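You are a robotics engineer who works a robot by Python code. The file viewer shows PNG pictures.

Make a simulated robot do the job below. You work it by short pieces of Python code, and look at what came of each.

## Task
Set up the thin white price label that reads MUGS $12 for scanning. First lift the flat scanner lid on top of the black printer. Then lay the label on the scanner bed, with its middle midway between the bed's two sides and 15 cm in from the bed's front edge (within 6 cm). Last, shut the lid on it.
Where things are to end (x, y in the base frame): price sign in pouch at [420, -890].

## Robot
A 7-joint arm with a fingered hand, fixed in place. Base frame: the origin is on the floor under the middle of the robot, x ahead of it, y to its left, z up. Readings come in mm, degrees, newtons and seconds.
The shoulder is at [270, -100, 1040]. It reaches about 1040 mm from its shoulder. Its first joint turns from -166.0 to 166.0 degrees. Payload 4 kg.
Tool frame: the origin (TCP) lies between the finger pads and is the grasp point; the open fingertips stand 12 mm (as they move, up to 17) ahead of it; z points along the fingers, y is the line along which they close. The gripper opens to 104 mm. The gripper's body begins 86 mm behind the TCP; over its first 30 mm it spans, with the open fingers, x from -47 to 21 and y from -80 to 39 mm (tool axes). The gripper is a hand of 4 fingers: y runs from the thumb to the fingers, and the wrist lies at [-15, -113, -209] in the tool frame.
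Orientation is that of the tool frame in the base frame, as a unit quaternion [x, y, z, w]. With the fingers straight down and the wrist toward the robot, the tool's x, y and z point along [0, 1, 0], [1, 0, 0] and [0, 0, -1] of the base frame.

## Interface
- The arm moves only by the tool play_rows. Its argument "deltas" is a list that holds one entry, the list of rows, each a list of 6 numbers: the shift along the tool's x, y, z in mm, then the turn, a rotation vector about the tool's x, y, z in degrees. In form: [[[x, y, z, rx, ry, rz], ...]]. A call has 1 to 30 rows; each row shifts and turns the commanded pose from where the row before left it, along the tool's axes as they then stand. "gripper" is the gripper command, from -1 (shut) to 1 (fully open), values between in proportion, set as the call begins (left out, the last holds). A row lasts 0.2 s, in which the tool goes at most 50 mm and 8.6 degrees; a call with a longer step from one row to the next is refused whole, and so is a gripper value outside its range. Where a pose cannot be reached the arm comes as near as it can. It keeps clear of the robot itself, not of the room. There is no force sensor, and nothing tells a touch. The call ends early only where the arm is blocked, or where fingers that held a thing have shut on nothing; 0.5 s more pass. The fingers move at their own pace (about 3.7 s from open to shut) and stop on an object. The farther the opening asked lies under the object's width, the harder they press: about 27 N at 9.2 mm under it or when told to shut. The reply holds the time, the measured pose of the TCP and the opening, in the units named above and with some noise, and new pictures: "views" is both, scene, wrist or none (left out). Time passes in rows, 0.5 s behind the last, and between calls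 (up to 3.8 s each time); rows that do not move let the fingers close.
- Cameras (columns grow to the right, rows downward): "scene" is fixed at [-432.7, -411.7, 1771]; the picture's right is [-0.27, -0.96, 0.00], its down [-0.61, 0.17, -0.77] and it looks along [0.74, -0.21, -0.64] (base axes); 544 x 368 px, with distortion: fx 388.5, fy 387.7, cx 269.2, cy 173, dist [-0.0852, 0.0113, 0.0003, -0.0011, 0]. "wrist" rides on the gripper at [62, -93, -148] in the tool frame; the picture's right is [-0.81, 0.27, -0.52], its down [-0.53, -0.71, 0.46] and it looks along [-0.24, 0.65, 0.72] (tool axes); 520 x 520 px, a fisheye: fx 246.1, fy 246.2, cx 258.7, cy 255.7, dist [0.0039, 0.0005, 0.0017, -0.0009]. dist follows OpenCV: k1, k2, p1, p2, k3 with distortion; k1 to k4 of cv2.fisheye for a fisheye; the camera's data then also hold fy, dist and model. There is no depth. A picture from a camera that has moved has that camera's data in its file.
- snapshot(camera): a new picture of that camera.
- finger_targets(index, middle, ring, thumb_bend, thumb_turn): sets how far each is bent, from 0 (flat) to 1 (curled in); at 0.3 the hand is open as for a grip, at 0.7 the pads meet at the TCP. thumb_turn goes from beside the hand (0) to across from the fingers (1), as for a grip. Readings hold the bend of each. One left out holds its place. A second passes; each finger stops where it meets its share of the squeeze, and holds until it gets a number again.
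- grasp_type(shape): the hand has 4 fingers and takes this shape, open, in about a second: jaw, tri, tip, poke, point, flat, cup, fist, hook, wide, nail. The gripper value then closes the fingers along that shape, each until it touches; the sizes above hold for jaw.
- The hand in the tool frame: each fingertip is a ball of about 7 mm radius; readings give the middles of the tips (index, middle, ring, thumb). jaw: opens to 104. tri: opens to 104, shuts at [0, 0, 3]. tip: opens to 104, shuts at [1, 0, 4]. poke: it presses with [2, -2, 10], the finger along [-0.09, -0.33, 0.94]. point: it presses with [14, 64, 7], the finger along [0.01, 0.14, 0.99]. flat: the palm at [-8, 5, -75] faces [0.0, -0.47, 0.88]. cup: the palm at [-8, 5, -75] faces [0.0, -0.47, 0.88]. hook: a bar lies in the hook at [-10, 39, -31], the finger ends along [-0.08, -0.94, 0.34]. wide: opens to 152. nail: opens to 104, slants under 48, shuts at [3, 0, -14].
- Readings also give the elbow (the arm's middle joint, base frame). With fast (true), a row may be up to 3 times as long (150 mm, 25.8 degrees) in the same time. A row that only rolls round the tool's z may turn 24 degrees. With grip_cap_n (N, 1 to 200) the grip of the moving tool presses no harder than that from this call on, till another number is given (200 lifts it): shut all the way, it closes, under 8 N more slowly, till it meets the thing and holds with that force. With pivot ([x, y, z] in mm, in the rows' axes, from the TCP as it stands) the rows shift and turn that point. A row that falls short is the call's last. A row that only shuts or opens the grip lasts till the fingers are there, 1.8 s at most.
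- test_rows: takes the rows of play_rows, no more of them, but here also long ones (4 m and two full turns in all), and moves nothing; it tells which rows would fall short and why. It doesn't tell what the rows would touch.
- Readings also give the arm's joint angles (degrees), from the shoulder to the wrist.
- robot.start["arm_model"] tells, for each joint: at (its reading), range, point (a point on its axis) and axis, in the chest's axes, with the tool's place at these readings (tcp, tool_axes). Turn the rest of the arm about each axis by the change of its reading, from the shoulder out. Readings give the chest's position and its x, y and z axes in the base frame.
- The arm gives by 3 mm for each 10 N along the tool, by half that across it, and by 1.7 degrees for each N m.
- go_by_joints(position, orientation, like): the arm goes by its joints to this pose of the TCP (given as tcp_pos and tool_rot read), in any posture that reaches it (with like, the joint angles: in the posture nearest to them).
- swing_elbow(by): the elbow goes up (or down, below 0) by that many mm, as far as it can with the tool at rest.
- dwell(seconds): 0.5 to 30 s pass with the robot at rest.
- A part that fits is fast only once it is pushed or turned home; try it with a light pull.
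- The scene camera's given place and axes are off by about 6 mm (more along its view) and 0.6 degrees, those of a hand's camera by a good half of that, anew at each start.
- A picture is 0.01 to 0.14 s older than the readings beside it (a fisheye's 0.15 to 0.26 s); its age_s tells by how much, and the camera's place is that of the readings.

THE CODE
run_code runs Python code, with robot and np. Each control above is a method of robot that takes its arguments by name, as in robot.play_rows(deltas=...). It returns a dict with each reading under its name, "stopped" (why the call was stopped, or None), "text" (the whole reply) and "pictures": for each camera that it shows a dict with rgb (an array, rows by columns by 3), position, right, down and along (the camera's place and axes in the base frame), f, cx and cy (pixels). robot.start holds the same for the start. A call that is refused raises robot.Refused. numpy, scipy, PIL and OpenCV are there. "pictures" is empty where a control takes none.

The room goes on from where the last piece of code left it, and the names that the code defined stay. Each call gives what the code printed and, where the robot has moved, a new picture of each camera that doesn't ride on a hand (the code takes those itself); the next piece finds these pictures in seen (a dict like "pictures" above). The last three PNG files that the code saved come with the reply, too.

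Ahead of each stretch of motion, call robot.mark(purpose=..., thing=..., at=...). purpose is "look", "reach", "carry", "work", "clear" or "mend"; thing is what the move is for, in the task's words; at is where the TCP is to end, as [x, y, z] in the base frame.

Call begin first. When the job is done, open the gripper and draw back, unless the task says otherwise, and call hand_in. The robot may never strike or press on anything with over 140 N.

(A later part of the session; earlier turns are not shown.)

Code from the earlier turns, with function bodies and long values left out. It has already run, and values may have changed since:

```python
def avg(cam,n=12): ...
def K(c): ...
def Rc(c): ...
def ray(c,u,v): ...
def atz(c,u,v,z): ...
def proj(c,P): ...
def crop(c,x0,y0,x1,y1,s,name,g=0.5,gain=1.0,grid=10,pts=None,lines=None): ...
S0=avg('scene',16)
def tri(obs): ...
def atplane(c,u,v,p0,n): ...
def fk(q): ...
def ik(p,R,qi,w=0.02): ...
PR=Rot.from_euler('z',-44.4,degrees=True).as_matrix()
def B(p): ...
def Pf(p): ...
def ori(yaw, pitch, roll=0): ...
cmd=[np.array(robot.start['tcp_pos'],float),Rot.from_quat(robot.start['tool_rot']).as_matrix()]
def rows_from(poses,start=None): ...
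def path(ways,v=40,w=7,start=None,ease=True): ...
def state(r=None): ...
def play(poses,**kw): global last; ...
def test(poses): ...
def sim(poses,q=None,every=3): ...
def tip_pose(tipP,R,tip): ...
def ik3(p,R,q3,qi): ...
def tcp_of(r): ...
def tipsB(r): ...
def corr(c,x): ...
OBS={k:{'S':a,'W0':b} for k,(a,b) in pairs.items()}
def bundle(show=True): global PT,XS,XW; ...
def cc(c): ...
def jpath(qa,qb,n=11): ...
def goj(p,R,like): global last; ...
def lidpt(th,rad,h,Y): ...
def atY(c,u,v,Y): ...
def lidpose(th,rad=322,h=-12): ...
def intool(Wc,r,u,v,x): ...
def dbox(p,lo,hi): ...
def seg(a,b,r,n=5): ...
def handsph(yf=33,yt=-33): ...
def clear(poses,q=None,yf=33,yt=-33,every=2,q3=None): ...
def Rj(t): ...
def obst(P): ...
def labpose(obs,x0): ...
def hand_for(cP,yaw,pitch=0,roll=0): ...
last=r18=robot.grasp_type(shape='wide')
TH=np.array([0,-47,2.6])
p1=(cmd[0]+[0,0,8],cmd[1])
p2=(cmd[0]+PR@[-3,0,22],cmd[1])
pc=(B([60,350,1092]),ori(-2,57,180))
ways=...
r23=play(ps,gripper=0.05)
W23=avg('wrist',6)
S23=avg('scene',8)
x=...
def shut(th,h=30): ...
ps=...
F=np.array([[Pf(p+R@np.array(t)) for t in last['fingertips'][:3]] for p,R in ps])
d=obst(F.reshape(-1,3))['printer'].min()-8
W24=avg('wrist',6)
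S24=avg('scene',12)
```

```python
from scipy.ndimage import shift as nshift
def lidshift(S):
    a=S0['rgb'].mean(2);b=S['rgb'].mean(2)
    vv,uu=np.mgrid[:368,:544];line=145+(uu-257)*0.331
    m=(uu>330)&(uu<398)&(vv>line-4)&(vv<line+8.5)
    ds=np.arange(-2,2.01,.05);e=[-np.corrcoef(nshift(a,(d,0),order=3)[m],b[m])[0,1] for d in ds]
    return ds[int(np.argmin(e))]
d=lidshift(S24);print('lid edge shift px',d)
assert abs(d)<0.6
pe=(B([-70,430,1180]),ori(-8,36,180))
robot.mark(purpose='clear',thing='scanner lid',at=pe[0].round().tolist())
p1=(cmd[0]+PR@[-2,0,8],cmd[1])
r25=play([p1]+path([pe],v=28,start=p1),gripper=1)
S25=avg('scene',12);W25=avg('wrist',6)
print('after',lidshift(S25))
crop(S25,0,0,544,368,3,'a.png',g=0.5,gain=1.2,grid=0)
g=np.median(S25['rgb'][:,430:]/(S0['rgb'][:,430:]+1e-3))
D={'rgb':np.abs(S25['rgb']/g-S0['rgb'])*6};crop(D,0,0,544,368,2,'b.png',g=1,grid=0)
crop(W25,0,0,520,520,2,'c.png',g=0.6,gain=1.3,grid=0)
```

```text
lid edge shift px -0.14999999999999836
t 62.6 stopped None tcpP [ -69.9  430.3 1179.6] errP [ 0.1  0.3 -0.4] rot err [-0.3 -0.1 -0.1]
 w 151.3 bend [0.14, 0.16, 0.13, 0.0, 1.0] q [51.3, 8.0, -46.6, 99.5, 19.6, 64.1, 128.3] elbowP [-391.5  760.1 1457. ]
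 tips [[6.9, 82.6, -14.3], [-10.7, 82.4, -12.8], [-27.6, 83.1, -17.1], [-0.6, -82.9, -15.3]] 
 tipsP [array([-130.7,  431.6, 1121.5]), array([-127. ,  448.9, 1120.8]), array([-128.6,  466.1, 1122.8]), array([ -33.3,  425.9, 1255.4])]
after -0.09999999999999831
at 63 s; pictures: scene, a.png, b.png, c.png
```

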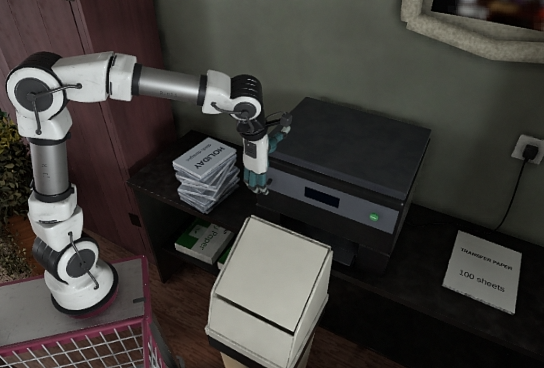

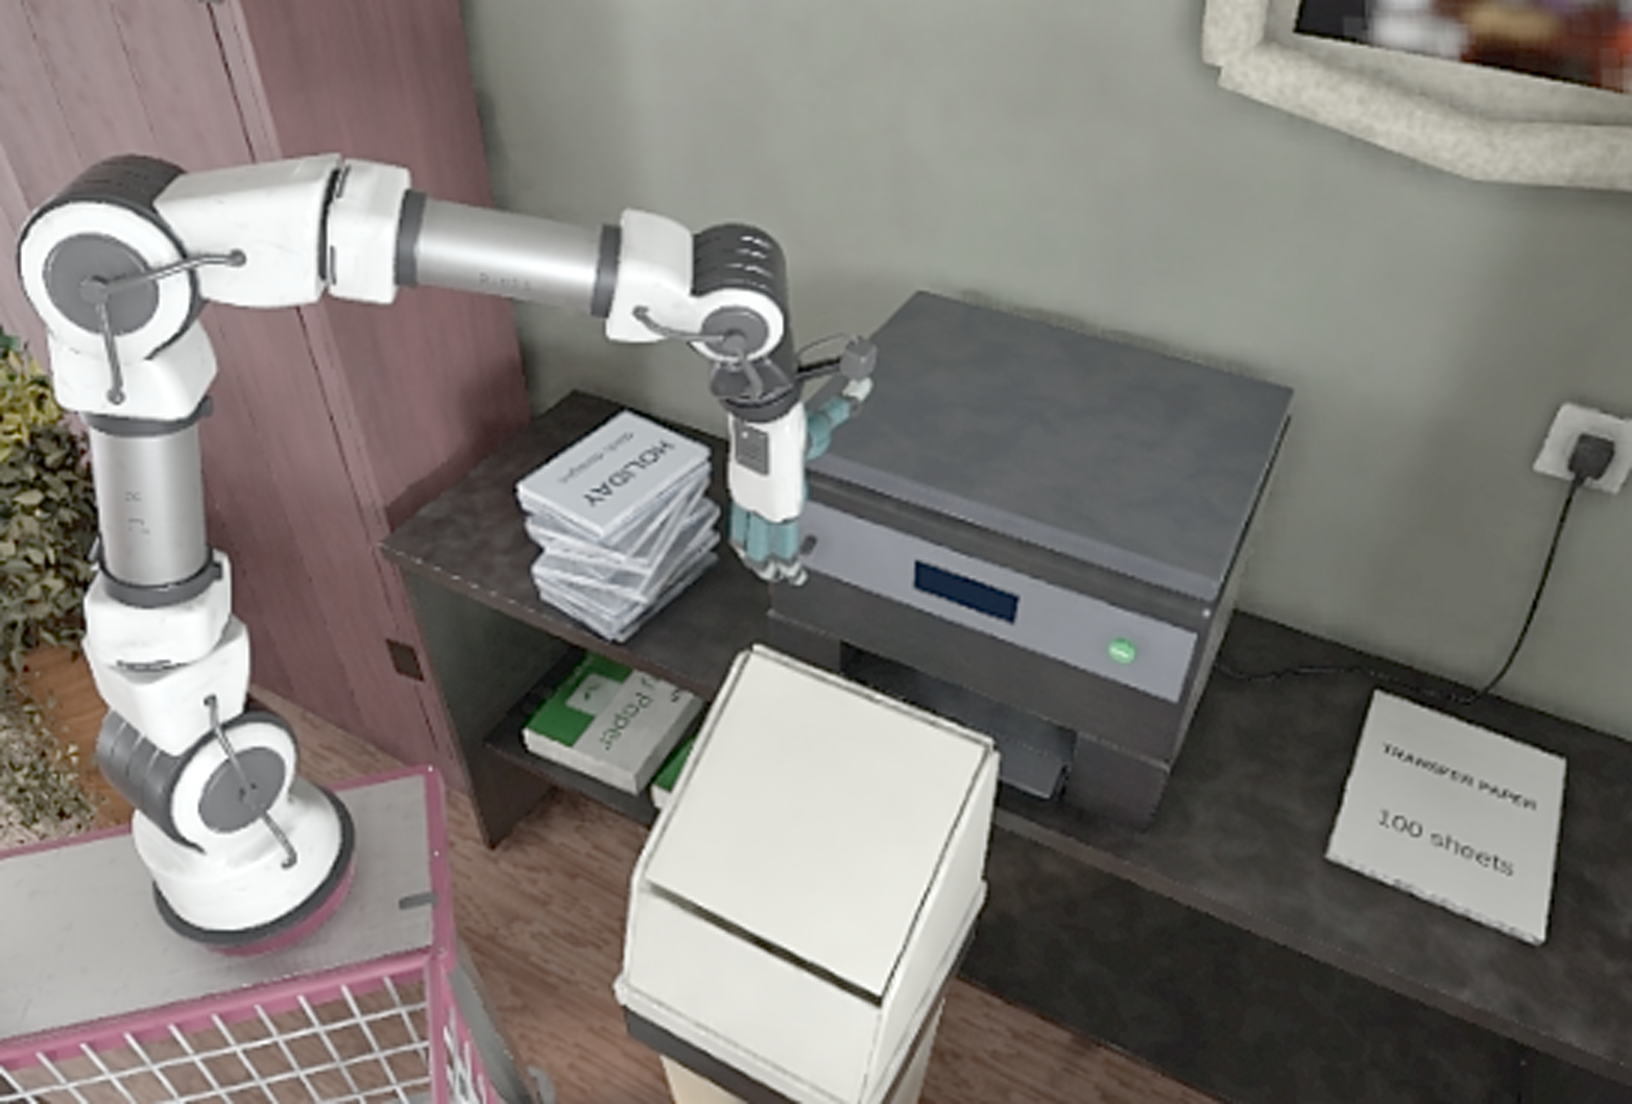

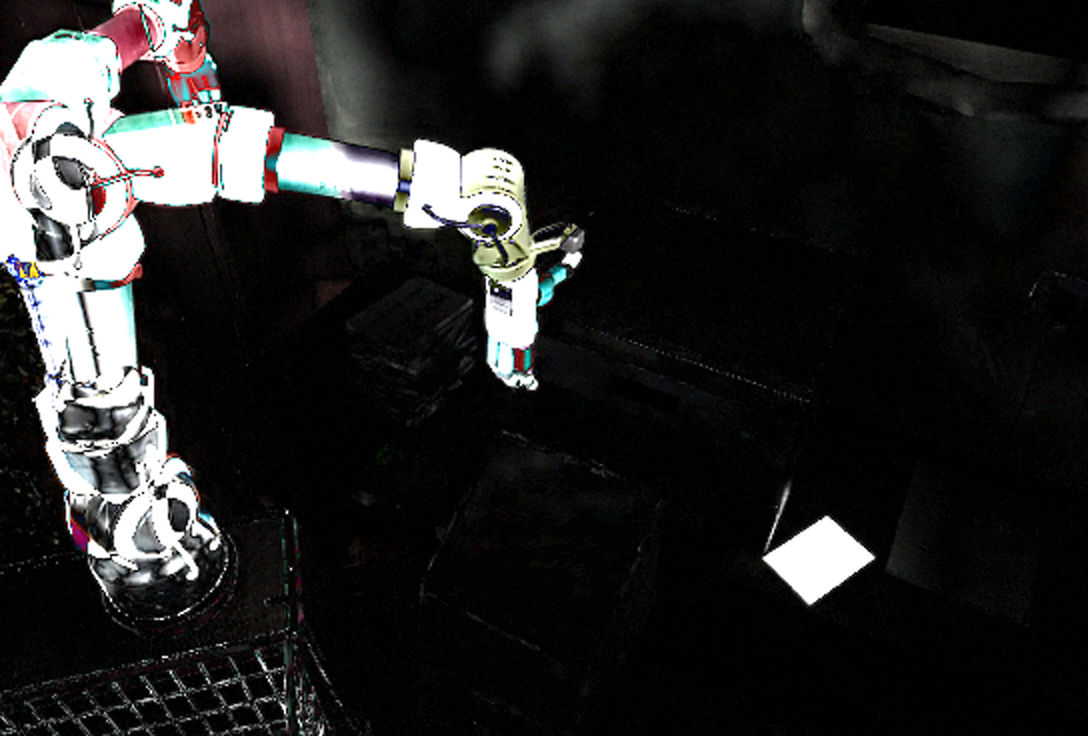

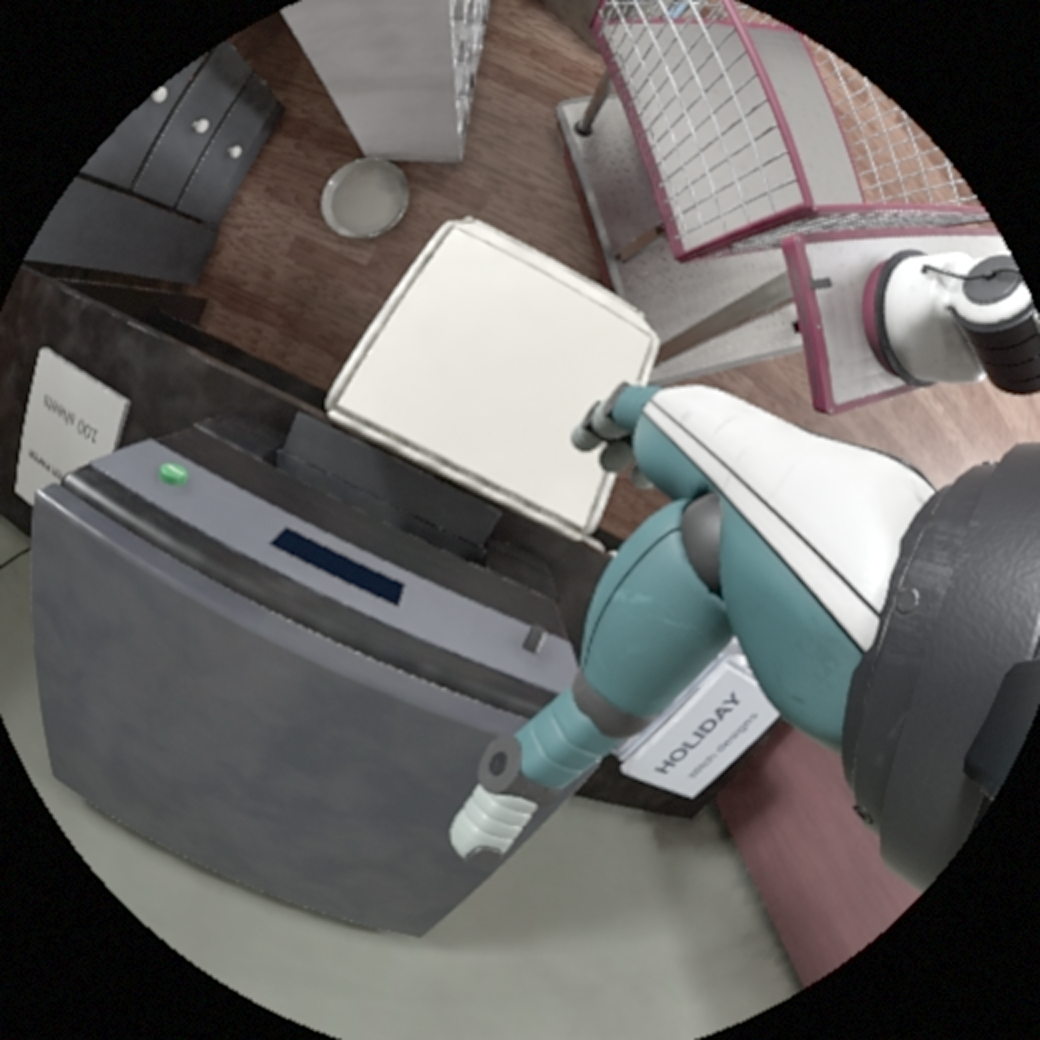

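Request:
hand_in()

```text
Handed in.
```

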